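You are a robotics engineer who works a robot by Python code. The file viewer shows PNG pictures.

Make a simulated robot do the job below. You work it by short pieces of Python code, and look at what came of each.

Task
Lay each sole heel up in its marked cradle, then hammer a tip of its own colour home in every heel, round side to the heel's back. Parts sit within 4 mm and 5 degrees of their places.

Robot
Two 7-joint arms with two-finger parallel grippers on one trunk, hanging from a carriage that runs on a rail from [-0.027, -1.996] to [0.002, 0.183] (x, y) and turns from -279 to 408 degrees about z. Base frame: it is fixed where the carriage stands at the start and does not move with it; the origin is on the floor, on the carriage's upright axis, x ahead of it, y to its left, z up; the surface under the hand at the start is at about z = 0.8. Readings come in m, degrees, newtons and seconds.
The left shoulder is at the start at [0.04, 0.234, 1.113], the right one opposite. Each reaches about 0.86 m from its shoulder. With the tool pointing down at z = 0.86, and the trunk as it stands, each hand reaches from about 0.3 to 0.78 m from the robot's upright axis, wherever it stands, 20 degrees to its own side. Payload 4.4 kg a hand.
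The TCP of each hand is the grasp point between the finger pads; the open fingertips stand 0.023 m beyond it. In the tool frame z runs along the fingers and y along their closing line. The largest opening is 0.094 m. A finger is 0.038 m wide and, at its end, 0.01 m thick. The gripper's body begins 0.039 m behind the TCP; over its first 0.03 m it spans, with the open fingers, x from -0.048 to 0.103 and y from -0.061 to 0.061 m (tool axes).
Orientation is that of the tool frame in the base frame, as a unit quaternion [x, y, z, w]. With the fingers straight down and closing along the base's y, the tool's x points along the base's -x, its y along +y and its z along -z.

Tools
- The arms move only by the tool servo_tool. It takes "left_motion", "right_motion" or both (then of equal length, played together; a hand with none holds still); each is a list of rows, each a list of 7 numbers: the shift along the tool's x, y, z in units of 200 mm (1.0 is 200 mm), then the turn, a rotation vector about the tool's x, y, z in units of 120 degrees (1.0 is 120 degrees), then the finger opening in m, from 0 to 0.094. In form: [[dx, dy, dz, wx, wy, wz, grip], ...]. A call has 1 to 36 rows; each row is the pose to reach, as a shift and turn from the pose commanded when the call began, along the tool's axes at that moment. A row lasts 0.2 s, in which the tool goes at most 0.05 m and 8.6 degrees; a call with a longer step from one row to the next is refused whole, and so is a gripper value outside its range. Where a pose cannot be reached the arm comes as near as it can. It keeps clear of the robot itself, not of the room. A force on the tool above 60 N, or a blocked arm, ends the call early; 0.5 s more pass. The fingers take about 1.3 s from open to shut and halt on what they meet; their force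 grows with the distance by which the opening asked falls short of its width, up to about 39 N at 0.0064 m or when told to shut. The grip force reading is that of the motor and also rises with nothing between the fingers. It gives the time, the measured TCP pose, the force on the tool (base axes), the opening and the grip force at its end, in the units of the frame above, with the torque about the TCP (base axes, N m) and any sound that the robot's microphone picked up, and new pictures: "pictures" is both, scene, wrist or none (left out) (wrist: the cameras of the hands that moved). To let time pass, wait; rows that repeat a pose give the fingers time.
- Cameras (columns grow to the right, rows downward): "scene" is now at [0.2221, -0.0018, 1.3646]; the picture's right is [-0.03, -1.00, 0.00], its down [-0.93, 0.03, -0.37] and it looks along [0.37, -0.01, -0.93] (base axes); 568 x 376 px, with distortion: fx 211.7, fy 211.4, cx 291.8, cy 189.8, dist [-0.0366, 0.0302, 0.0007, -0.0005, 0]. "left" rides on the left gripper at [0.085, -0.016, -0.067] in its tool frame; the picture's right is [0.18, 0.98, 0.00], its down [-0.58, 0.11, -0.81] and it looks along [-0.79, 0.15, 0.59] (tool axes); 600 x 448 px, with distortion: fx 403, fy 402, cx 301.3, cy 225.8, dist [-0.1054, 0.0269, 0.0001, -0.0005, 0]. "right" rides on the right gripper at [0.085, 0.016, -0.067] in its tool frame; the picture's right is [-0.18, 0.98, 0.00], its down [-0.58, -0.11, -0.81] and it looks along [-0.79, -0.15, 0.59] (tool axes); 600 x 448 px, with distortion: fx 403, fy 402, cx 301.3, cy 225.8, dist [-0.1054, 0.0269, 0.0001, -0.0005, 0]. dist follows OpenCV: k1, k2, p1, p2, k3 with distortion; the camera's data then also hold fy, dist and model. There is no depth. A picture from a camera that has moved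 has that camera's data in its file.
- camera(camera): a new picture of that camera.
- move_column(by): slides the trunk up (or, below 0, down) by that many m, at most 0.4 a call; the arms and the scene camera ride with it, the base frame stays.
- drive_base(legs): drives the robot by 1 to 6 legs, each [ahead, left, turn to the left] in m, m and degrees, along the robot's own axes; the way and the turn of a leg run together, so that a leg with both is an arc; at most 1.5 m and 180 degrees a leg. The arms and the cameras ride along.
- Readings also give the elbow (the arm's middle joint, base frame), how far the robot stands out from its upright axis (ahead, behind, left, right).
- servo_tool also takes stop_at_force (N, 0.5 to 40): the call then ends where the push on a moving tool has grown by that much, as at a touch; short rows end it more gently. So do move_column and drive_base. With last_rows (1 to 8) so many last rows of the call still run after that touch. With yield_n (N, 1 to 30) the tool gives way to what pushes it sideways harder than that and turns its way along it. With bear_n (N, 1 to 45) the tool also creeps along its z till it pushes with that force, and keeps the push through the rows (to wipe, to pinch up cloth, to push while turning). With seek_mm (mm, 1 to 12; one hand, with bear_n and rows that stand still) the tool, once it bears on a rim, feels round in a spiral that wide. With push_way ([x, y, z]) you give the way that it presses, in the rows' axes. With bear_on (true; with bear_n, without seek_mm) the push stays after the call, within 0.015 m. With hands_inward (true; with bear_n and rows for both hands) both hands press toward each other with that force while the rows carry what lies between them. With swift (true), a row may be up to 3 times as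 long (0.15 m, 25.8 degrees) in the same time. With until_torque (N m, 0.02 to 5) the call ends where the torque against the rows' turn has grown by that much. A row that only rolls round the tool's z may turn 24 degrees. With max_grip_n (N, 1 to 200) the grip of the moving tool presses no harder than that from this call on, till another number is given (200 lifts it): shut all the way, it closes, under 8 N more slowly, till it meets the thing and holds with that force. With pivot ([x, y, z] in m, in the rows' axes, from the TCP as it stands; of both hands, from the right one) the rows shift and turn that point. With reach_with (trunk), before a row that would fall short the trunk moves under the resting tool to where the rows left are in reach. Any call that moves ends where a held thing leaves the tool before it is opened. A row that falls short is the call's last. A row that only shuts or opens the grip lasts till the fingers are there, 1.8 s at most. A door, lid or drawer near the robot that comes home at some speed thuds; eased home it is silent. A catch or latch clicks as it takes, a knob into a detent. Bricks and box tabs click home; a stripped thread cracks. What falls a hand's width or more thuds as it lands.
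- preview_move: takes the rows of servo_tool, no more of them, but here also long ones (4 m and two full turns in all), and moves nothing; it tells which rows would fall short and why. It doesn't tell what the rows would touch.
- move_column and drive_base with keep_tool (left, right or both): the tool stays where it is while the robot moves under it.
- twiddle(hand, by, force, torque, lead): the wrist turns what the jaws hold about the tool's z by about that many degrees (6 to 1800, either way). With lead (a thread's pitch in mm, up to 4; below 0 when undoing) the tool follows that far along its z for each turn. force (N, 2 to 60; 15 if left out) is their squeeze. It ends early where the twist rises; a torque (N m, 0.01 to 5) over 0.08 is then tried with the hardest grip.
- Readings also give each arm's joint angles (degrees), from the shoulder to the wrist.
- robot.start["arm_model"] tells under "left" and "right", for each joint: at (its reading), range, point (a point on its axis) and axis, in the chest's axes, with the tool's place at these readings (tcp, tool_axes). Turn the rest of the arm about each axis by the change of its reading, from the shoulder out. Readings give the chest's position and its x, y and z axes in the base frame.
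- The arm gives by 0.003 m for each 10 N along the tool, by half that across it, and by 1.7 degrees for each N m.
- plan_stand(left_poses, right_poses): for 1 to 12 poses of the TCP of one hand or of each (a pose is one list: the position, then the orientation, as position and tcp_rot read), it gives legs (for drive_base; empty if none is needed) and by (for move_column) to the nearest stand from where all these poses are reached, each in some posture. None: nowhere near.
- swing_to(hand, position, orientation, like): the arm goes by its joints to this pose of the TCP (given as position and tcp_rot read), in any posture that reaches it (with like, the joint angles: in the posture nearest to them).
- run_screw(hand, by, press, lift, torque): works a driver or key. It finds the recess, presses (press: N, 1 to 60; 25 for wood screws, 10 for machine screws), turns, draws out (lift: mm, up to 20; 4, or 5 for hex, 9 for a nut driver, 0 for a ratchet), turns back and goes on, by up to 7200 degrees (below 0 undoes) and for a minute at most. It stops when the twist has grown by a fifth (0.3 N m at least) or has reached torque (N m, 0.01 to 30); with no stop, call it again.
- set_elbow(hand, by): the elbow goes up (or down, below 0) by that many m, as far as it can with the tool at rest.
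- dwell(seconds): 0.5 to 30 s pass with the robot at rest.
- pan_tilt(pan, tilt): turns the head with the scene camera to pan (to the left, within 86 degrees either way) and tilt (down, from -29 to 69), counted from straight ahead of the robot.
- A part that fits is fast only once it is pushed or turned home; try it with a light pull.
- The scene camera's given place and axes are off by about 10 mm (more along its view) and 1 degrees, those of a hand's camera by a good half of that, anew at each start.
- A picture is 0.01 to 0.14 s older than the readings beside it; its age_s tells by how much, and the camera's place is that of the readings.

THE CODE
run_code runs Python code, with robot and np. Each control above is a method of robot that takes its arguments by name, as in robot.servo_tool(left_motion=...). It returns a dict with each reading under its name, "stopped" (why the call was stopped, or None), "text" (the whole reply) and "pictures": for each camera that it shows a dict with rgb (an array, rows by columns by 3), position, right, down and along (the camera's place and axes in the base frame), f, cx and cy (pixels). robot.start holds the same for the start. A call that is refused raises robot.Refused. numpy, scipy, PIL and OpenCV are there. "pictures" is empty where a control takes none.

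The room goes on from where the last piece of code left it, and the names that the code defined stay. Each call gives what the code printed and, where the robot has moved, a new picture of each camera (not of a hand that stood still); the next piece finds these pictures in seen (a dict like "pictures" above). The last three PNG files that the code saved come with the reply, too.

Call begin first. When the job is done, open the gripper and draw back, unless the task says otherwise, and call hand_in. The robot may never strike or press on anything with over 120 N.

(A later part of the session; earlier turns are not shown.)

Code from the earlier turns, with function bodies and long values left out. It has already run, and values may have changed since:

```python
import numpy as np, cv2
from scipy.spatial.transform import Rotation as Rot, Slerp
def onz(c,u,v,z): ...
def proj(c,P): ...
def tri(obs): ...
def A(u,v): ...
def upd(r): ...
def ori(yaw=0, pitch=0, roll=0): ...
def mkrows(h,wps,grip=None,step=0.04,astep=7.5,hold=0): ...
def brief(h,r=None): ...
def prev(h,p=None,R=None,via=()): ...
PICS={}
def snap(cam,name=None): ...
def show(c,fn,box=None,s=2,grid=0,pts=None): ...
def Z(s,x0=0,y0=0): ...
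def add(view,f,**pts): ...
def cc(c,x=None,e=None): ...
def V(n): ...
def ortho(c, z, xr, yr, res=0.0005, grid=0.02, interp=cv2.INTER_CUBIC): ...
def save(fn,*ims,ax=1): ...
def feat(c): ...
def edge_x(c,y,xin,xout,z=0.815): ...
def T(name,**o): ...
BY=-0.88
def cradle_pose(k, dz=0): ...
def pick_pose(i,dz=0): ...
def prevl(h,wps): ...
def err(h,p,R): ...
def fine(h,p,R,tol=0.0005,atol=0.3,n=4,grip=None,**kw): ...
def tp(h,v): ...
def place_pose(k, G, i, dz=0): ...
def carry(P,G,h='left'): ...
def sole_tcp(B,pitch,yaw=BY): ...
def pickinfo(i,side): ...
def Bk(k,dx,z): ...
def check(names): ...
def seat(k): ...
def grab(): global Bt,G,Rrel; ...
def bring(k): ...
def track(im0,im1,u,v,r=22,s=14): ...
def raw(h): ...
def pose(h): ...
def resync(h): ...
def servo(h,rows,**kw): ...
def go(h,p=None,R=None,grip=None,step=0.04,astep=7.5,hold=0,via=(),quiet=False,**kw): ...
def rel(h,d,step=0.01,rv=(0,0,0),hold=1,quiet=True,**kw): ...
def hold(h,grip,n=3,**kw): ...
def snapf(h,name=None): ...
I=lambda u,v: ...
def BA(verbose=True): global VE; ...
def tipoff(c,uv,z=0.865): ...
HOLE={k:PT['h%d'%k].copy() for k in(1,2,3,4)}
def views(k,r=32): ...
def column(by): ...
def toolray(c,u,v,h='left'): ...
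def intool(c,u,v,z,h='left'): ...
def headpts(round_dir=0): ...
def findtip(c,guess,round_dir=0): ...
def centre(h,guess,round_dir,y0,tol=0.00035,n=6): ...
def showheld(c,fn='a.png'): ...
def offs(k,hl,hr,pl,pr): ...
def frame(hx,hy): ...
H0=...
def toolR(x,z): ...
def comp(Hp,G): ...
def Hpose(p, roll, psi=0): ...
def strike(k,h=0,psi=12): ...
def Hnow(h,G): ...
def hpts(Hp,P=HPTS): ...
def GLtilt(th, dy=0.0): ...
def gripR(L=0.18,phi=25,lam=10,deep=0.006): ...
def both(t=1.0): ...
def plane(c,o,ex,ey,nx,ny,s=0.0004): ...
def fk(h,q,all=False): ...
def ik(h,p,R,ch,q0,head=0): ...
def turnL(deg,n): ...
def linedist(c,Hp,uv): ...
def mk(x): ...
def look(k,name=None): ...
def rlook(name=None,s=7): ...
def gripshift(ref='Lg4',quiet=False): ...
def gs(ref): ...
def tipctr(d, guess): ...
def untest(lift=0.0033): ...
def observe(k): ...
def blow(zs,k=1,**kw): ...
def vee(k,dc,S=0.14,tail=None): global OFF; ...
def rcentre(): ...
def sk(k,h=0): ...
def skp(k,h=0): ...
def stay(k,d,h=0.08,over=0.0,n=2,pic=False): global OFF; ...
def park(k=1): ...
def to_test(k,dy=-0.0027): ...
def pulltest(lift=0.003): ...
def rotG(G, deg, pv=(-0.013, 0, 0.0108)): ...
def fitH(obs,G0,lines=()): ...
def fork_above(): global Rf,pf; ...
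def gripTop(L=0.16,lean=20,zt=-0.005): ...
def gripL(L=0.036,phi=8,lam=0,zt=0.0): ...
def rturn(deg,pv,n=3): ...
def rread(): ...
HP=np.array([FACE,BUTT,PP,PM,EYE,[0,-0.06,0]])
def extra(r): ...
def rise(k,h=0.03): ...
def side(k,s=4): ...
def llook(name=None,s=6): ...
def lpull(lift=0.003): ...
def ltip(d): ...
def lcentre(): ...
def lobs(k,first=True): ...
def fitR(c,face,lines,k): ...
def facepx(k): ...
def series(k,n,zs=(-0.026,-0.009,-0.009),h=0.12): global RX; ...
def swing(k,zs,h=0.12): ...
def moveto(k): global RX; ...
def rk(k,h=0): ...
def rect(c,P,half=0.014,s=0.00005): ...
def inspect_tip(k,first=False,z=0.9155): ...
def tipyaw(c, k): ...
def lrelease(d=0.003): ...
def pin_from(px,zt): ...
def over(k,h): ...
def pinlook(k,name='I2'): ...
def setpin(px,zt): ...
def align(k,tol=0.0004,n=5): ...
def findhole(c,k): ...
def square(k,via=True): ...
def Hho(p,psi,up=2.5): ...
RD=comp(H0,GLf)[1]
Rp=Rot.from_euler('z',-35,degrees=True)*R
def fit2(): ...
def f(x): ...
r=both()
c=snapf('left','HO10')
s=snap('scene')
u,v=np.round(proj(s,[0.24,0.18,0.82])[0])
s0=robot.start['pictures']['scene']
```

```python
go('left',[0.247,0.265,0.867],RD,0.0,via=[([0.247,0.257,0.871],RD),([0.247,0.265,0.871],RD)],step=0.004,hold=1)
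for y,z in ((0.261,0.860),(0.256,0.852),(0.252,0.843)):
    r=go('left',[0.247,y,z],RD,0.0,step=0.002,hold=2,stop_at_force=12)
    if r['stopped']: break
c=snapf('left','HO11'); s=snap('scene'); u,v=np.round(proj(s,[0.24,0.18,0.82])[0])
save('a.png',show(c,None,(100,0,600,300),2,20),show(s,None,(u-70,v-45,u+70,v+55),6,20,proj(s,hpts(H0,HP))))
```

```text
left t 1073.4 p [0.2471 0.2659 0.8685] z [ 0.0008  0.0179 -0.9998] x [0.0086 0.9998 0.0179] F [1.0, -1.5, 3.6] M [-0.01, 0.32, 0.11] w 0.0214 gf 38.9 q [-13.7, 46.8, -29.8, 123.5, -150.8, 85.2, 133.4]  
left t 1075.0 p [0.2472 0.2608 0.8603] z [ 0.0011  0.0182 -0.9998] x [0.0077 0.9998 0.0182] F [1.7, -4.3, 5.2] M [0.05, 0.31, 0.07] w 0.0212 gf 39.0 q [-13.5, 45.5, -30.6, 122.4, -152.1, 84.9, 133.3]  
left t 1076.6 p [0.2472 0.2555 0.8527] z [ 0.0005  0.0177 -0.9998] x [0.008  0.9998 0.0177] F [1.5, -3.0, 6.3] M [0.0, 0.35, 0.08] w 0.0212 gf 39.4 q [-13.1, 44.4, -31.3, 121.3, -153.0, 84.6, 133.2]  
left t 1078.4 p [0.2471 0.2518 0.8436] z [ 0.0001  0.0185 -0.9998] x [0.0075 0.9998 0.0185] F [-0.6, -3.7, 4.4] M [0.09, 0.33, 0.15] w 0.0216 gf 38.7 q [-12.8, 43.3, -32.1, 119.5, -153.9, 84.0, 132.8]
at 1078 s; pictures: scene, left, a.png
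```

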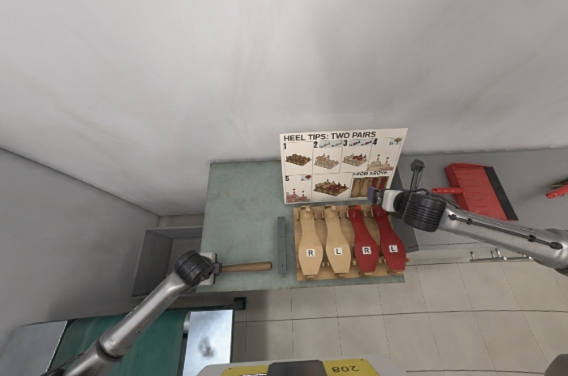

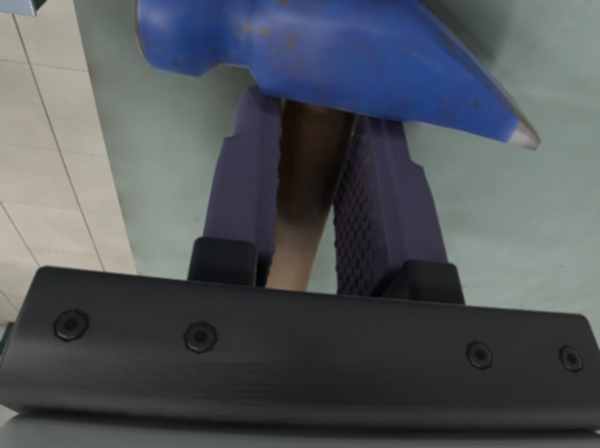

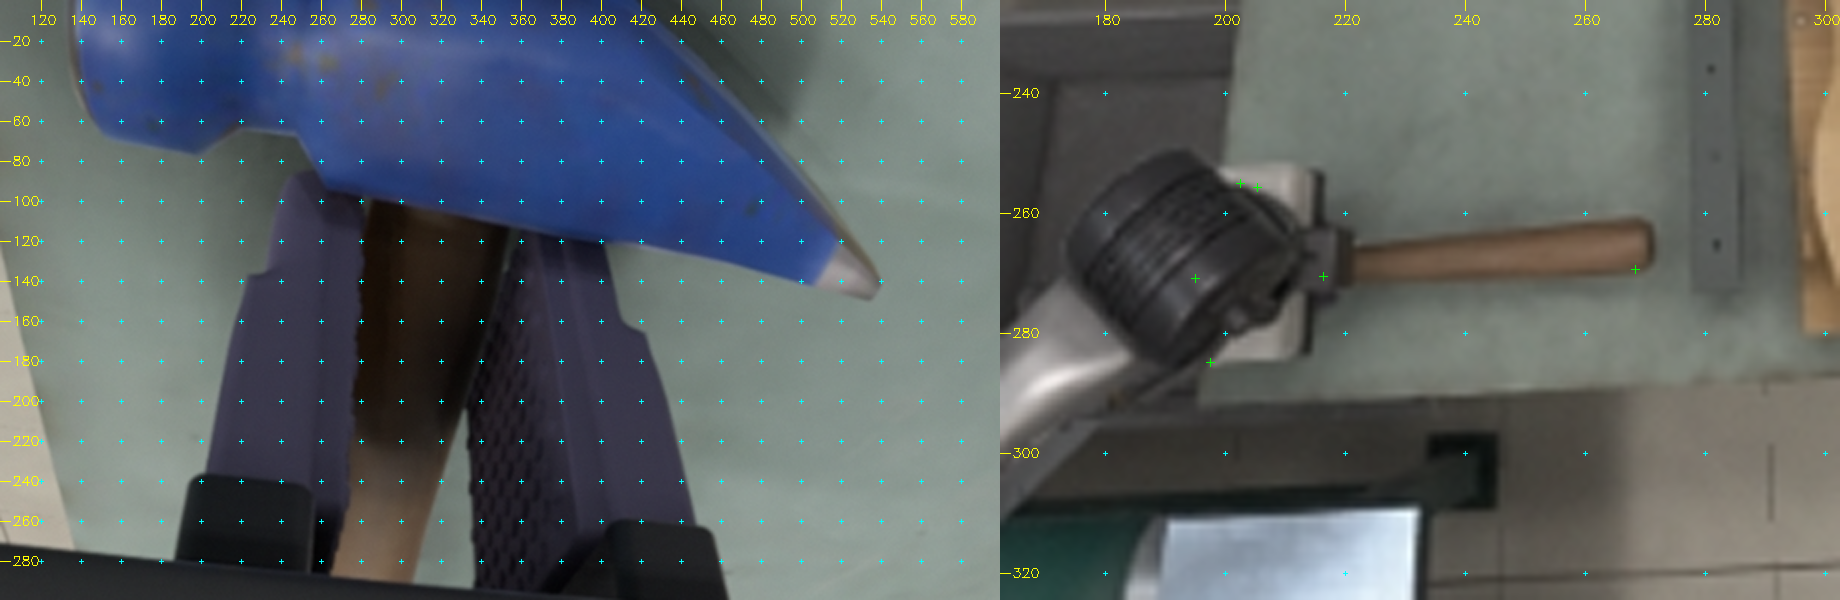

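```python
for y,z in ((0.251,0.840),(0.250,0.837),(0.2495,0.834),(0.249,0.831),(0.249,0.828)):
    r=go('left',[0.247,y,z],RD,0.0,step=0.001,hold=2,stop_at_force=7)
    if r['stopped'] or r['left_ft_force'][2]>11: break
c=snapf('left','HO12'); s=snap('scene'); u,v=np.round(proj(s,[0.24,0.18,0.82])[0])
save('a.png',show(c,None,(100,0,600,300),2,20),show(s,None,(u-70,v-45,u+70,v+55),6,20,proj(s,hpts(H0,HP))))
```

```text
left t 1079.8 p [0.2469 0.2512 0.8401] z [ 0.0004  0.0185 -0.9998] x [0.0082 0.9998 0.0186] F [0.3, -0.8, 2.3] M [0.13, 0.25, 0.05] w 0.0216 gf 38.8 q [-12.9, 43.0, -32.3, 118.8, -154.6, 83.2, 132.5]  
left t 1081.2 p [0.2469 0.2501 0.8367] z [-0.0003  0.0178 -0.9998] x [0.0083 0.9998 0.0178] F [0.2, -1.5, 0.4] M [0.09, 0.23, 0.02] w 0.0216 gf 39.2 q [-12.7, 42.7, -32.5, 117.9, -154.3, 82.8, 132.2]  
left t 1082.4 p [0.2469 0.2497 0.834 ] z [-0.0007  0.0174 -0.9998] x [0.0083 0.9998 0.0174] F [-1.0, -0.9, 3.0] M [0.04, 0.29, 0.05] w 0.0217 gf 39.1 q [-12.6, 42.4, -32.5, 117.5, -154.3, 82.7, 132.1]  
left t 1083.8 p [0.2472 0.249  0.8311] z [-0.0005  0.0172 -0.9999] x [0.0083 0.9998 0.0172] F [0.9, 0.8, 4.5] M [-0.04, 0.36, 0.09] w 0.0217 gf 38.9 q [-12.5, 42.3, -32.6, 117.0, -154.2, 82.2, 131.9]  
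left t 1085.2 p [0.2472 0.2492 0.8285] z [-0.0003  0.017  -0.9999] x [0.0083 0.9998 0.017 ] F [0.5, 0.6, 10.4] M [-0.1, 0.34, 0.07] w 0.0218 gf 38.9 q [-12.6, 42.2, -32.6, 116.9, -154.3, 82.0, 131.8]
at 1085 s; pictures: scene, left, a.png
```

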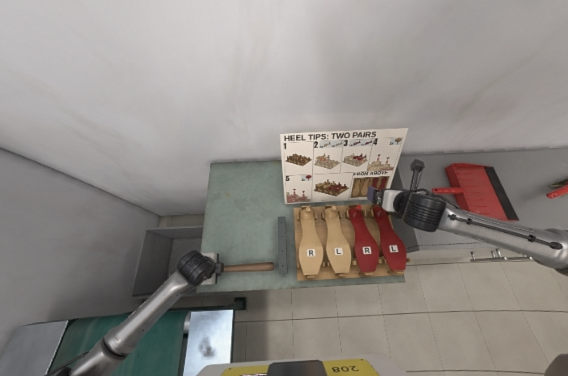

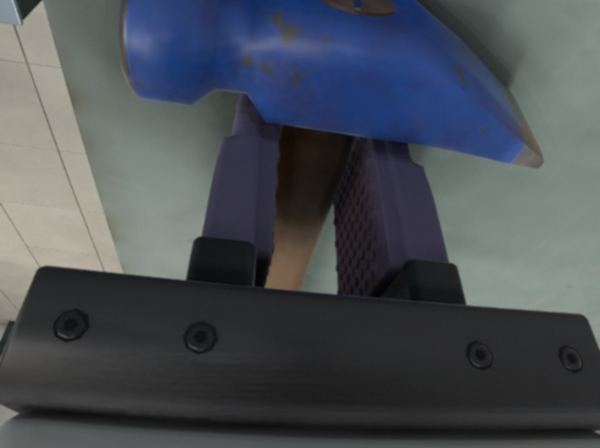

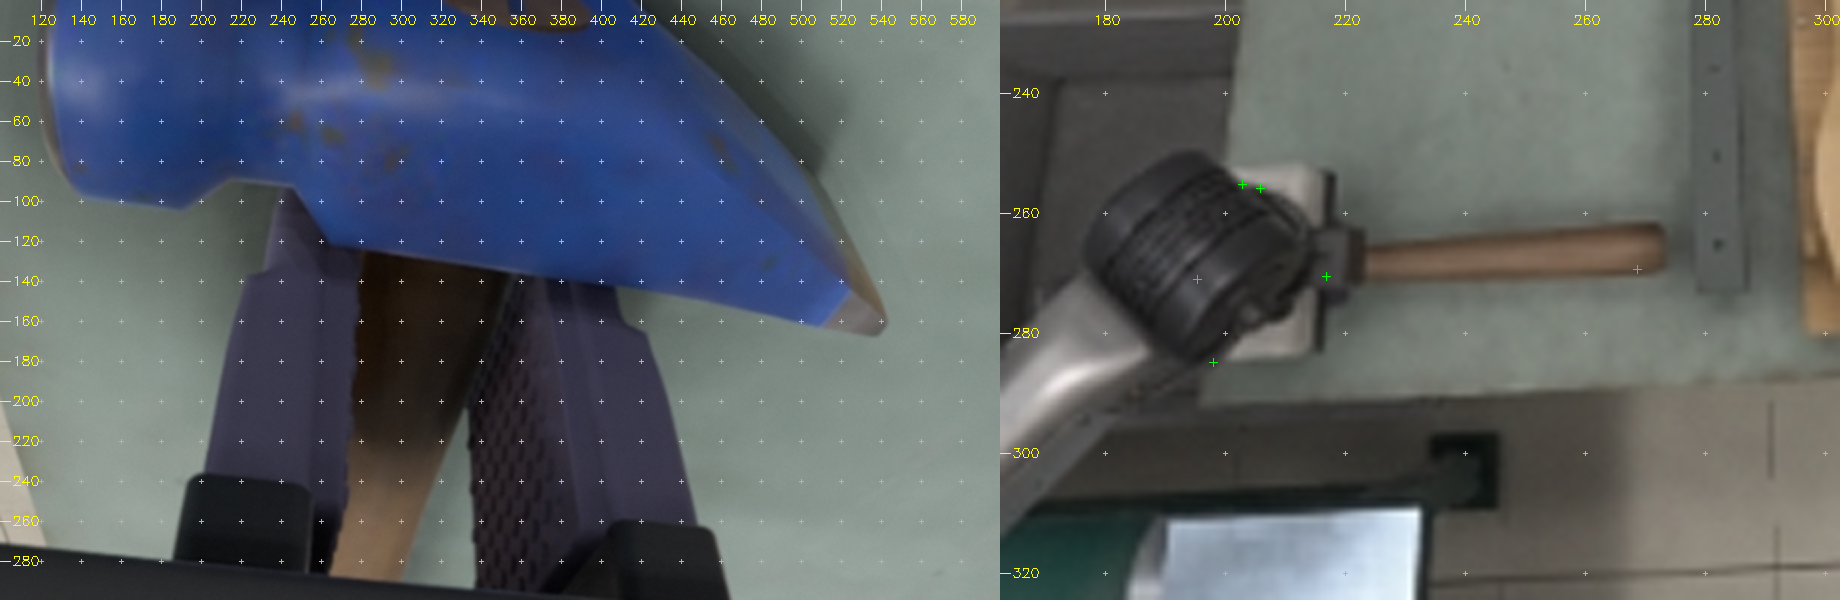

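```python
go('left',[0.247,0.249,0.8305],RD,0.0,step=0.001,hold=1)
hold('left',0.05,6)
go('left',[0.26,0.249,0.93],RD,0.05,via=[([0.247,0.249,0.87],RD)],step=0.015,hold=1)
c=snapf('left','HO13'); s=snap('scene'); u,v=np.round(proj(s,[0.24,0.18,0.82])[0])
save('a.png',show(c,None,None,1.34,0),show(s,None,(u-70,v-45,u+70,v+55),6,20,proj(s,hpts(H0,HP))))
```

```text
left t 1086.1 p [0.247  0.249  0.8305] z [ 0.0002  0.0175 -0.9998] x [0.0087 0.9998 0.0175] F [1.6, 1.7, 7.4] M [-0.15, 0.18, 0.06] w 0.0218 gf 39.2 q [-12.7, 42.2, -32.6, 117.0, -154.5, 81.9, 131.9]  
left t 1089.0 p [0.2471 0.2491 0.8306] z [-0.0005  0.0172 -0.9999] x [0.0085 0.9998 0.0172] F [0.2, 0.3, -0.2] M [0.02, -0.04, -0.02] w 0.0498 gf 0.0 q [-12.7, 42.2, -32.6, 117.2, -154.6, 82.2, 131.9]  
left t 1091.0 p [0.2601 0.2495 0.9296] z [ 0.0025  0.0168 -0.9999] x [0.0105 0.9998 0.0168] F [0.0, -0.7, 0.1] M [0.0, -0.02, -0.01] w 0.0498 gf 0.0 q [-10.3, 46.4, -27.2, 131.8, -147.4, 95.5, 135.4]
at 1091 s; pictures: scene, left, a.png
```

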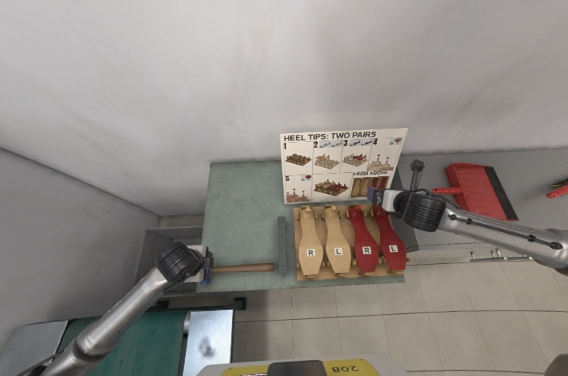

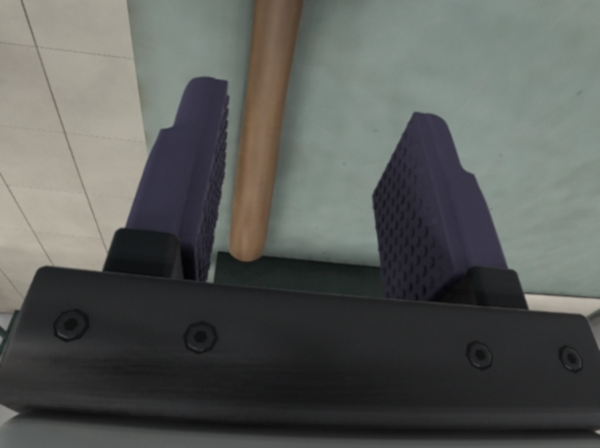

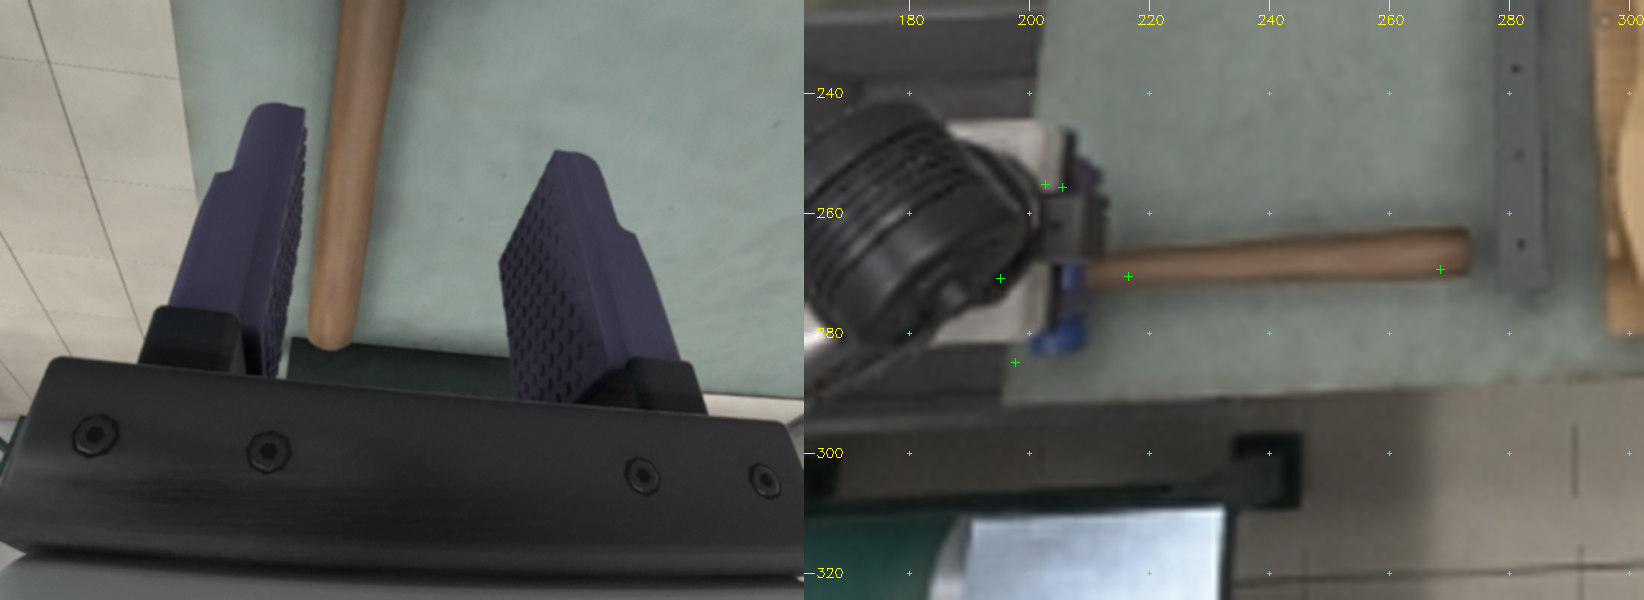

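```python
go('left',[0.33,0.27,1.0],RD,0.094,hold=1,quiet=True)
p,R=pose('right'); Rv=Rot.from_euler('z',8,degrees=True)*R
ims={}
for k in (4,3,2,1):
    t=np.array([HOLE[k][0]-0.012,HOLE[k][1]+0.016,0.955])
    r=prev('right',t,Rv)
    if 'every' not in r['text']: continue
    go('right',t,Rv,0.094,via=[(t+[0,0,0.03],Rv)] if k==4 else [],step=0.03,hold=4); c=snapf('right','FT%d'%k)
    im=rect(c,HOLE[k]+[0,0,0.005],half=0.02,s=0.00008)
    hull=cv2.convexHull(((0.02-headpts(BY)[:,[1,0]])/0.00008).astype('i4')); cv2.polylines(im,[hull],True,(0,255,0),1); ims[k]=im
save('a.png',np.concatenate([np.concatenate([ims[1],ims[2]],1),np.concatenate([ims[3],ims[4]],1)],0))
```

```text
every row is in reach
right t 1094.2 p [ 0.4165 -0.3571  0.9547] z [ 0.5631  0.0898 -0.8215] x [ 0.8249 -0.0005  0.5653] F [-0.5, -0.6, 0.4] M [-0.01, 0.03, -0.01] w 0.0942 gf 0.0 q [41.1, 69.7, -83.2, 119.6, 18.5, -46.5, -104.2]  
every row is in reach
right t 1096.3 p [ 0.4188 -0.2627  0.9547] z [ 0.5631  0.0898 -0.8215] x [ 0.8249 -0.0005  0.5653] F [-0.2, -0.3, -0.4] M [-0.01, 0.02, 0.0] w 0.0942 gf 0.1 q [41.1, 57.3, -82.6, 122.0, 15.2, -60.9, -100.5]  
every row is in reach
right t 1098.0 p [ 0.4199 -0.1701  0.9543] z [ 0.5631  0.0898 -0.8215] x [ 0.8249 -0.0005  0.5653] F [-0.9, -0.3, 1.0] M [0.04, -0.02, 0.01] w 0.0942 gf 0.1 q [41.3, 43.3, -83.1, 120.5, 12.6, -73.2, -97.8]  
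every row is in reach
right t 1099.7 p [ 0.4198 -0.0748  0.9541] z [ 0.5631  0.0898 -0.8215] x [ 0.8249 -0.0005  0.5653] F [0.5, 0.1, 0.7] M [0.01, 0.04, 0.02] w 0.0942 gf 0.0 q [41.7, 28.7, -84.1, 115.2, 10.6, -82.1, -95.8]
at 1100 s; pictures: scene, right, left, a.png
```

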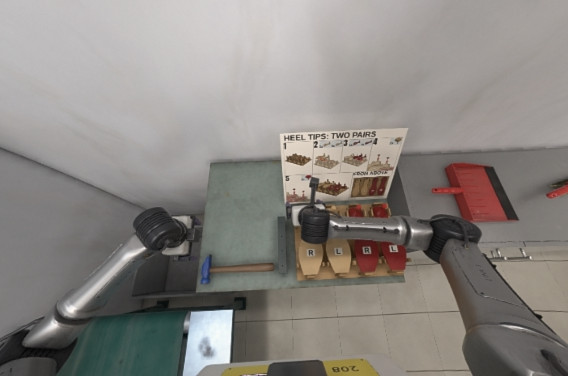

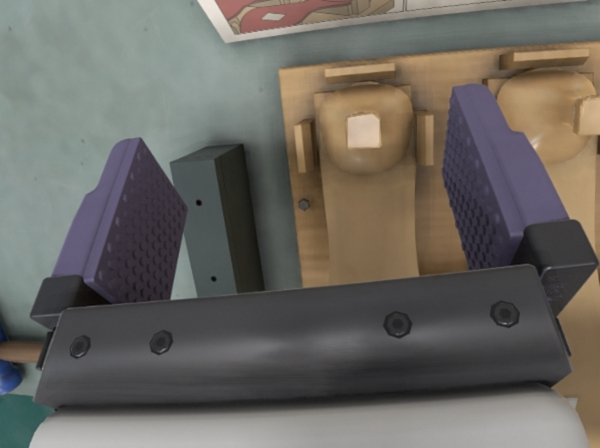

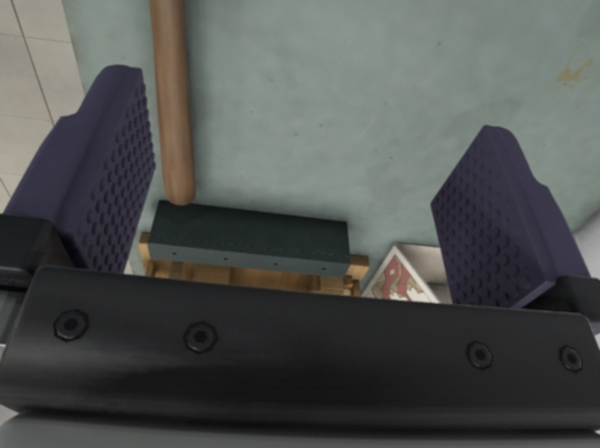

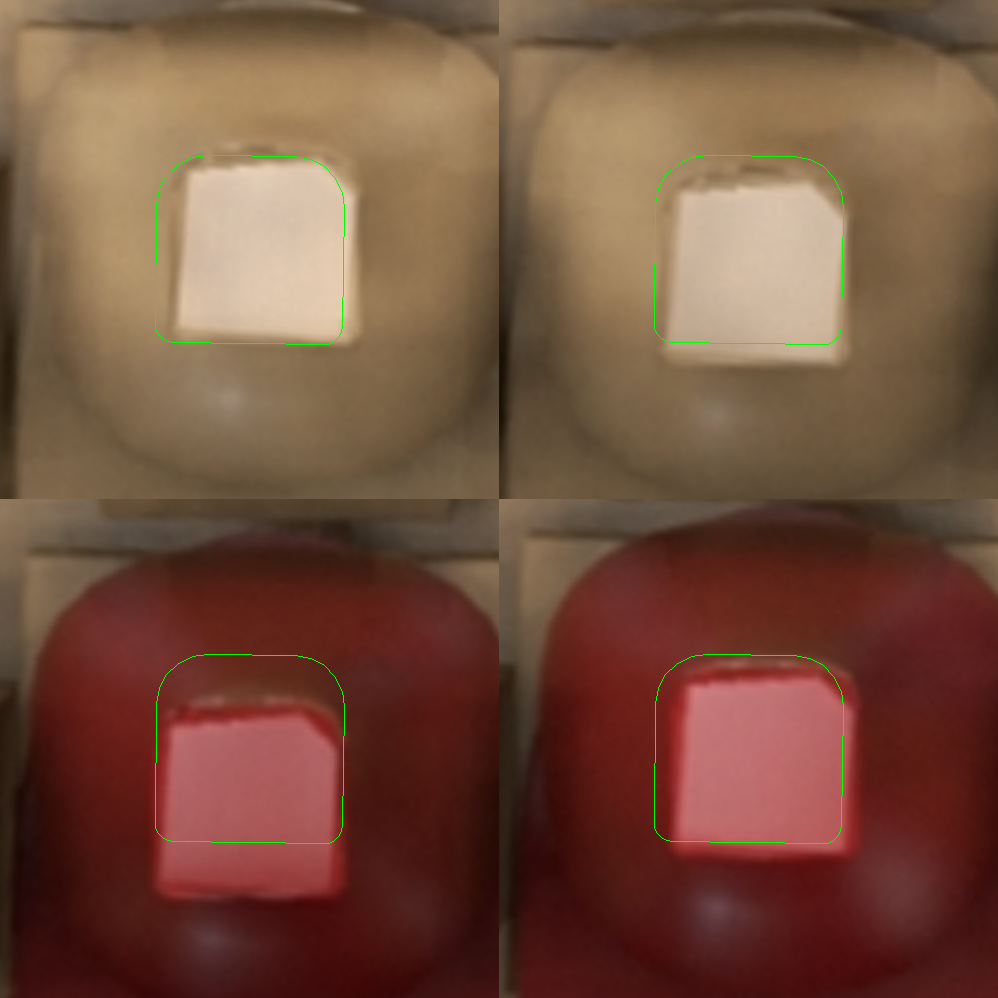

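```python
out=[]
for k in (1,2,3,4):
    c=cc(PICS['FT%d'%k]); u,v=np.round(proj(c,HOLE[k])[0]).astype(int); print(k,u,v,c['position'].round(4))
    out.append(show(c,None,(280,30,450,200),3.4,20))
save('a.png',np.concatenate([np.concatenate(out[:2],1),np.concatenate(out[2:],1)],0))
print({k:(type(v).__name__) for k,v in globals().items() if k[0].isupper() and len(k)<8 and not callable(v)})
```

```text
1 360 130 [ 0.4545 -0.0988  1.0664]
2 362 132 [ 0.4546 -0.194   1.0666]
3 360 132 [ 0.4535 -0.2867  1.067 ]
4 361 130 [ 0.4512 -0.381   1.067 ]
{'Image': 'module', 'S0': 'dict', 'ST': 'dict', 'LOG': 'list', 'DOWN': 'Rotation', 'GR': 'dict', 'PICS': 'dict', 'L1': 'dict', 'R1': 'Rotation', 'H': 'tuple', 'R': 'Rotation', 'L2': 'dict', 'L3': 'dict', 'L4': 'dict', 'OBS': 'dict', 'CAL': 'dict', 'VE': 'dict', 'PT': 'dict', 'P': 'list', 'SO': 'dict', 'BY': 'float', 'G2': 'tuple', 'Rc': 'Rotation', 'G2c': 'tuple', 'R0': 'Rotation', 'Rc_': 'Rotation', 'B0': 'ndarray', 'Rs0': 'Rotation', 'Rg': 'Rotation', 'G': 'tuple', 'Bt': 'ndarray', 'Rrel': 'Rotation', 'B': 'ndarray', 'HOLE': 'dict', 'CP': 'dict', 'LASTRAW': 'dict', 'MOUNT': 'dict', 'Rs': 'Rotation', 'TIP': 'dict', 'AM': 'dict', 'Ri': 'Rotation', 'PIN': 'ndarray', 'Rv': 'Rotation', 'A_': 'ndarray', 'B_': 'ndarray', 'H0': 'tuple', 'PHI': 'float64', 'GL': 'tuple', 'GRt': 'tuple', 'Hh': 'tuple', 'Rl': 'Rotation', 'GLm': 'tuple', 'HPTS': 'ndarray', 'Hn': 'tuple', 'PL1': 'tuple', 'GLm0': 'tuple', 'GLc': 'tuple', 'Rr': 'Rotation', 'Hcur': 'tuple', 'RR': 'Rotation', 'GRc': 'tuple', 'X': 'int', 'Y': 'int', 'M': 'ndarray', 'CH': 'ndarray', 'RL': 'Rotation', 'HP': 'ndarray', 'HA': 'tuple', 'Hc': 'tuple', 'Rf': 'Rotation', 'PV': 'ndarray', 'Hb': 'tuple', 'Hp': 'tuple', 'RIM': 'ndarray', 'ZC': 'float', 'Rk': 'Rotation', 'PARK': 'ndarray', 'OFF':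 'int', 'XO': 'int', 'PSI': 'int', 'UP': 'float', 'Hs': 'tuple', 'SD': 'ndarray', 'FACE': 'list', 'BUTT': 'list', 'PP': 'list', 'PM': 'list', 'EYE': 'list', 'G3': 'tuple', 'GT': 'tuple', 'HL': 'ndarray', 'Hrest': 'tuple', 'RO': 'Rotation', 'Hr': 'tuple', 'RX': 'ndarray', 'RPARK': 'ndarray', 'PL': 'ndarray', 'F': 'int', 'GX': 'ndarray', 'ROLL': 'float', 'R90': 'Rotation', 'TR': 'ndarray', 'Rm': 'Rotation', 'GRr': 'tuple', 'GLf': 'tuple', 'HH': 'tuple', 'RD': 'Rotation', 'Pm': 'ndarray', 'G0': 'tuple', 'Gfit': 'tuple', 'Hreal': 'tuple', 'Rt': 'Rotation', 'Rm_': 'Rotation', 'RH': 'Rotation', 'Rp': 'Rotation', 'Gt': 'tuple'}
at 1100 s; pictures: a.png
```

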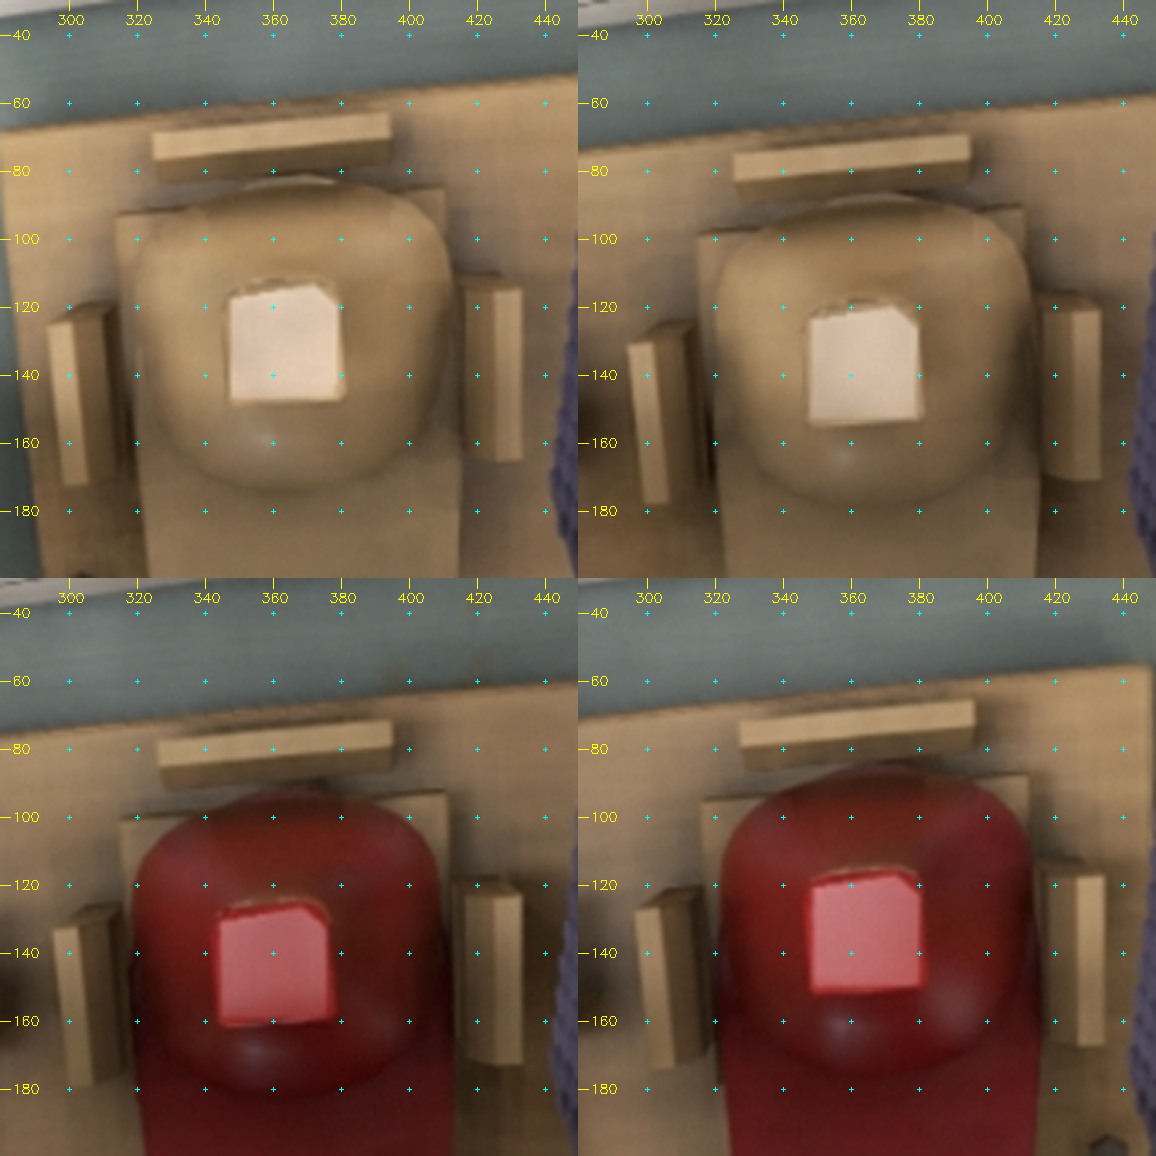

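```python
from scipy import ndimage as ndi
def edge_slope(im,r0,r1,c0,c1,sign):
    g=ndi.gaussian_filter(im.astype(float).sum(2),3); d=sign*np.gradient(g,axis=0)[r0:r1,c0:c1]
    w=np.clip(d-0.5*d.max(0),0,None); y=(w*np.arange(r0,r1)[:,None]).sum(0)/w.sum(0)
    a=np.polyfit(np.arange(c0,c1),y,1); return round(float(np.degrees(np.arctan(a[0]))),2)
fr={1:(335,178,358),2:(364,165,345),3:(396,158,340),4:(355,175,355)}
for k in (1,2,3,4):
    c=cc(PICS['FT%d'%k]); im=rect(c,HOLE[k]+[0,0,0.005],half=0.02,s=0.00008); r_,a,b=fr[k]
    big=plane(c,np.array([HOLE[k][0]+0.045,HOLE[k][1]+0.035,0.84]),[0,-1,0],[-1,0,0],700,700,0.0001)
    g=big.astype(float).sum(2)[:,250:450].mean(1); 
    print(k,'front',edge_slope(im,r_-25,r_+25,a+22,b-22,-1),'right side',-edge_slope(im.transpose(1,0,2),b-25,b+25,r_-120,r_-20,-1),'left side',-edge_slope(im.transpose(1,0,2),a-20,a+30,r_-130,r_-20,1))
    if k==1: save('a.png',big)
print(BY)
```

```text
1 front 4.31 right side 0.88 left side 4.25
2 front 0.08 right side 3.02 left side 5.18
3 front 1.55 right side 0.34 left side 4.41
4 front 2.63 right side 3.57 left side 4.3
-0.88
at 1100 s; pictures: a.png
```

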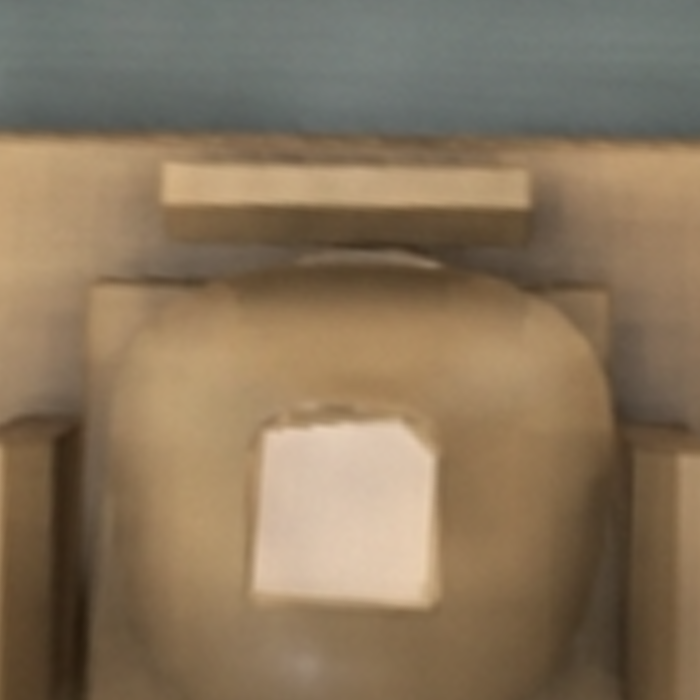

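```python
def tipyaw(c,k):
    im=rect(c,HOLE[k]+[0,0,0.005],half=0.02,s=0.00008); g=ndi.gaussian_filter(im.astype(float).sum(2),4)
    m=g>(g[235:275,240:280].mean()+np.median(g[90:420,90:420]))/2
    lab,n=ndi.label(m); m=lab==lab[265,260]; ys,xs=np.nonzero(m); r_=int(np.percentile(ys,99)); a,b=int(np.percentile(xs,1)),int(np.percentile(xs,99))
    f=edge_slope(im,r_-25,r_+25,a+22,b-22,-1); rs=-edge_slope(im.transpose(1,0,2),b-25,b+25,r_-120,r_-20,-1); ls=-edge_slope(im.transpose(1,0,2),a-20,a+30,r_-130,r_-20,1)
    big=plane(c,np.array([HOLE[k][0]+0.045,HOLE[k][1]+0.06,0.812]),[0,-1,0],[-1,0,0],1200,700,0.0001)
    return (f,rs,ls),im
allim=[]
for yaw in (-14,-24):
    Q=Rot.from_euler('z',yaw,degrees=True); row=[]
    for k in ((1,2,3,4) if yaw==-14 else (4,3,2,1)):
        t=HOLE[k]*[1,1,0]+Q.apply([-0.012,0.012,0])+[0,0,0.947]
        go('right',t,Q*Rv,0.094,step=0.03,hold=4,quiet=True); c=snapf('right','FT%d_%d'%(k,-yaw)); e,im=tipyaw(c,k); print(yaw,k,e); row.append((k,im[80:440,80:440]))
    allim.append(np.concatenate([i for k,i in sorted(row,key=lambda t:t[0])],1))
save('a.png',np.concatenate(allim,0))
```

```text
-14 1 (3.2, 2.44, 5.26)
-14 2 (3.29, 4.8, 4.36)
-14 3 (3.47, -7.79, 4.41)
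-14 4 (-0.22, 3.45, 4.36)
-24 4 (0.61, -2.28, 5.86)
-24 3 (-12.32, 0.94, 5.76)
-24 2 (3.3, 5.61, 5.0)
-24 1 (3.08, 3.74, 4.17)
at 1113 s; pictures: scene, right, a.png
```

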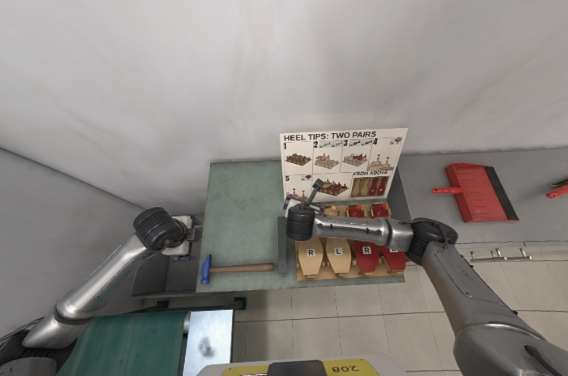

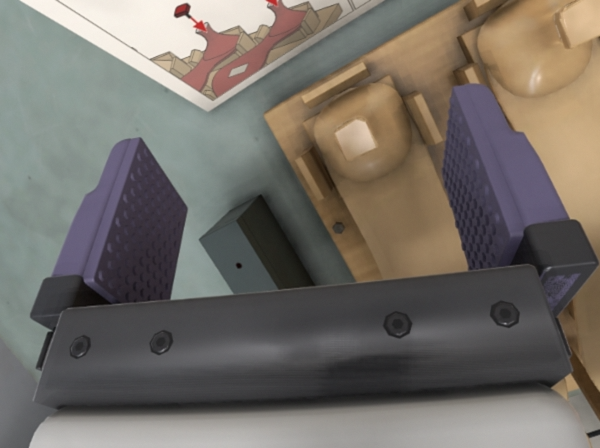

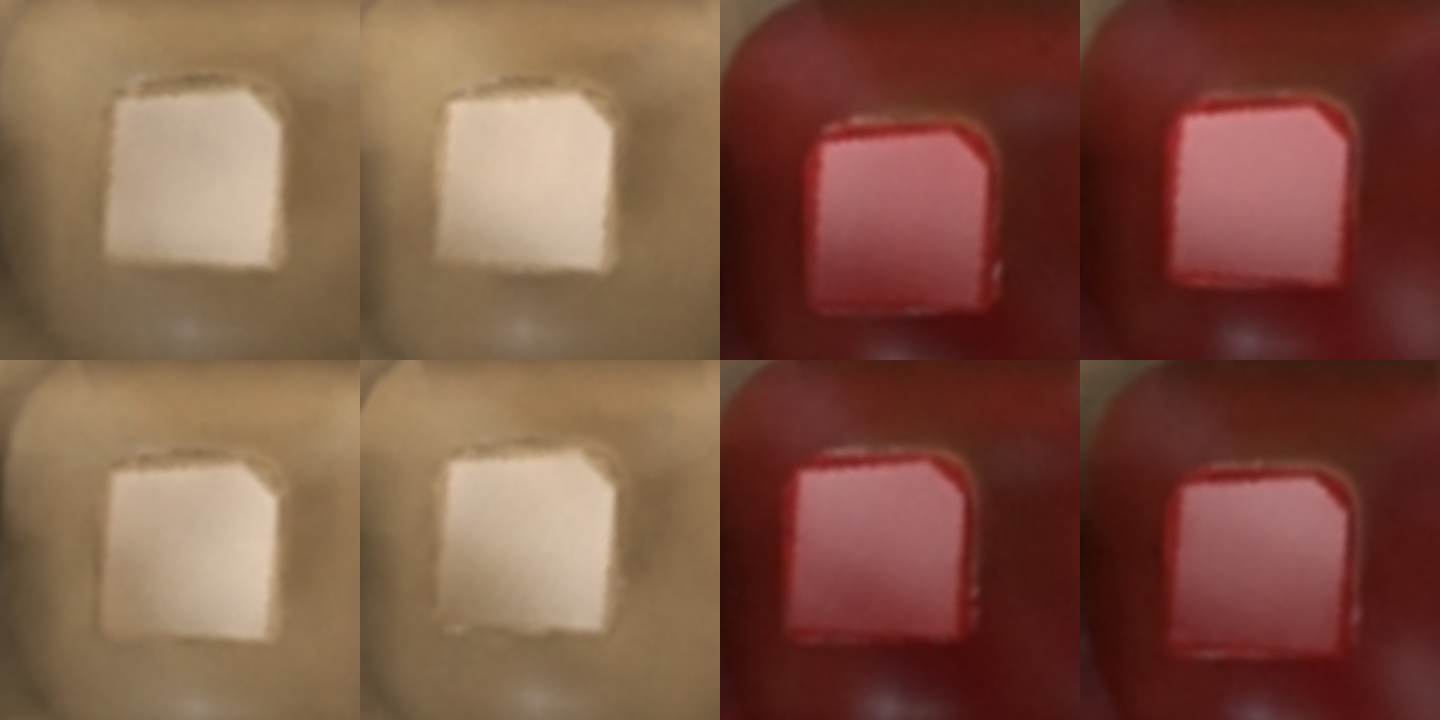

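```python
p,R=pose('right')
r=prev('right',[0.40,-0.45,1.08],Rp,via=[(p+[0,0,0.09],R)])
go('right',[0.40,-0.45,1.08],Rp,0.094,via=[(p+[0,0,0.09],R)],hold=2)
p,R=pose('left'); prev('left',[0.38,0.33,1.04],R); go('left',[0.38,0.33,1.04],R,0.094,hold=2)
both(2.0)
s=snap('scene'); save('a.png',show(s,None,(180,115,430,305),5,0))
```

```text
every row is in reach
right t 1115.7 p [ 0.3999 -0.4496  1.0797] z [ 0.5704  0.0117 -0.8213] x [ 0.8165 -0.1167  0.5654] F [-0.4, 0.1, 0.3] M [0.0, 0.0, 0.04] w 0.0942 gf 0.1 q [39.1, 89.8, -67.3, 129.1, 39.1, -45.6, -112.6]  
every row is in reach
left t 1116.8 p [0.3792 0.3301 1.0397] z [ 0.0034  0.018  -0.9998] x [0.0086 0.9998 0.018 ] F [-0.1, 0.3, -0.8] M [0.0, -0.02, 0.01] w 0.094 gf 0.0 q [13.1, 57.8, -23.9, 123.6, -121.7, 100.8, 130.8]  
L [0.3776 0.3301 1.039 ] F[-0.4, 0.3, 0.9] M[-0.02, 0.04, -0.02] Mt[ 0.04 -0.02  0.02] w0.094 | R [ 0.4    -0.4492  1.0799] F[0.0, -0.3, -0.2] M[0.0, 0.02, 0.02] Mt[ 0.01 -0.02 -0.02] w0.0942 |
at 1119 s; pictures: scene, right, left, a.png
```

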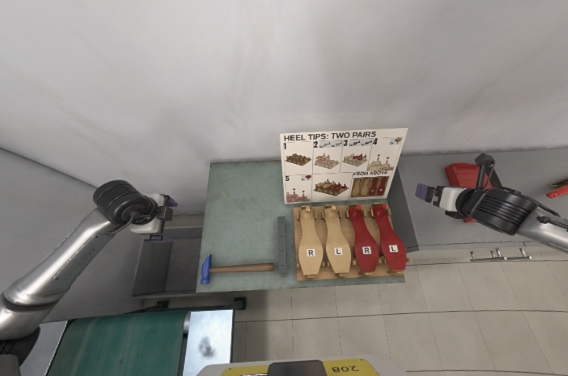

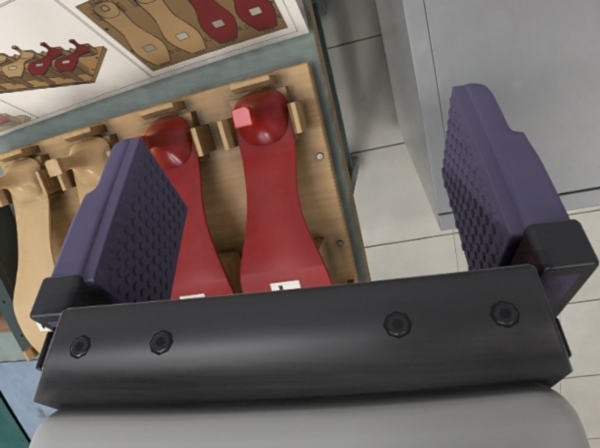

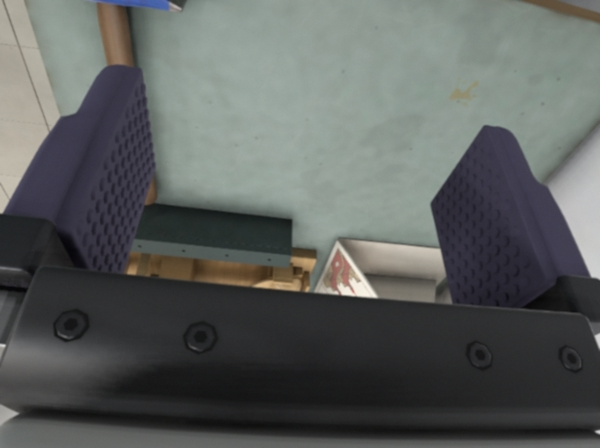

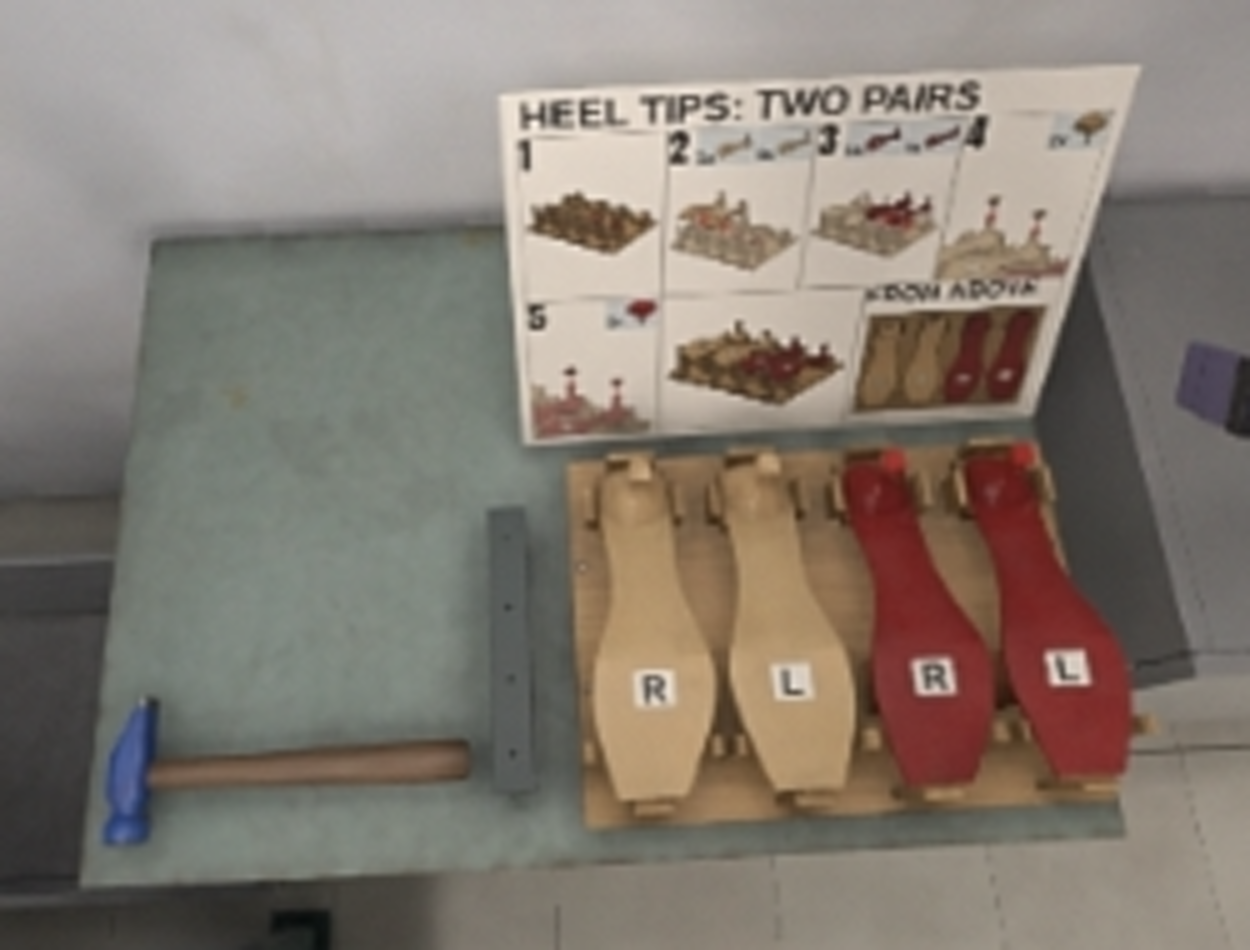

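Request:
hand_in()

```text
Handed in.
```

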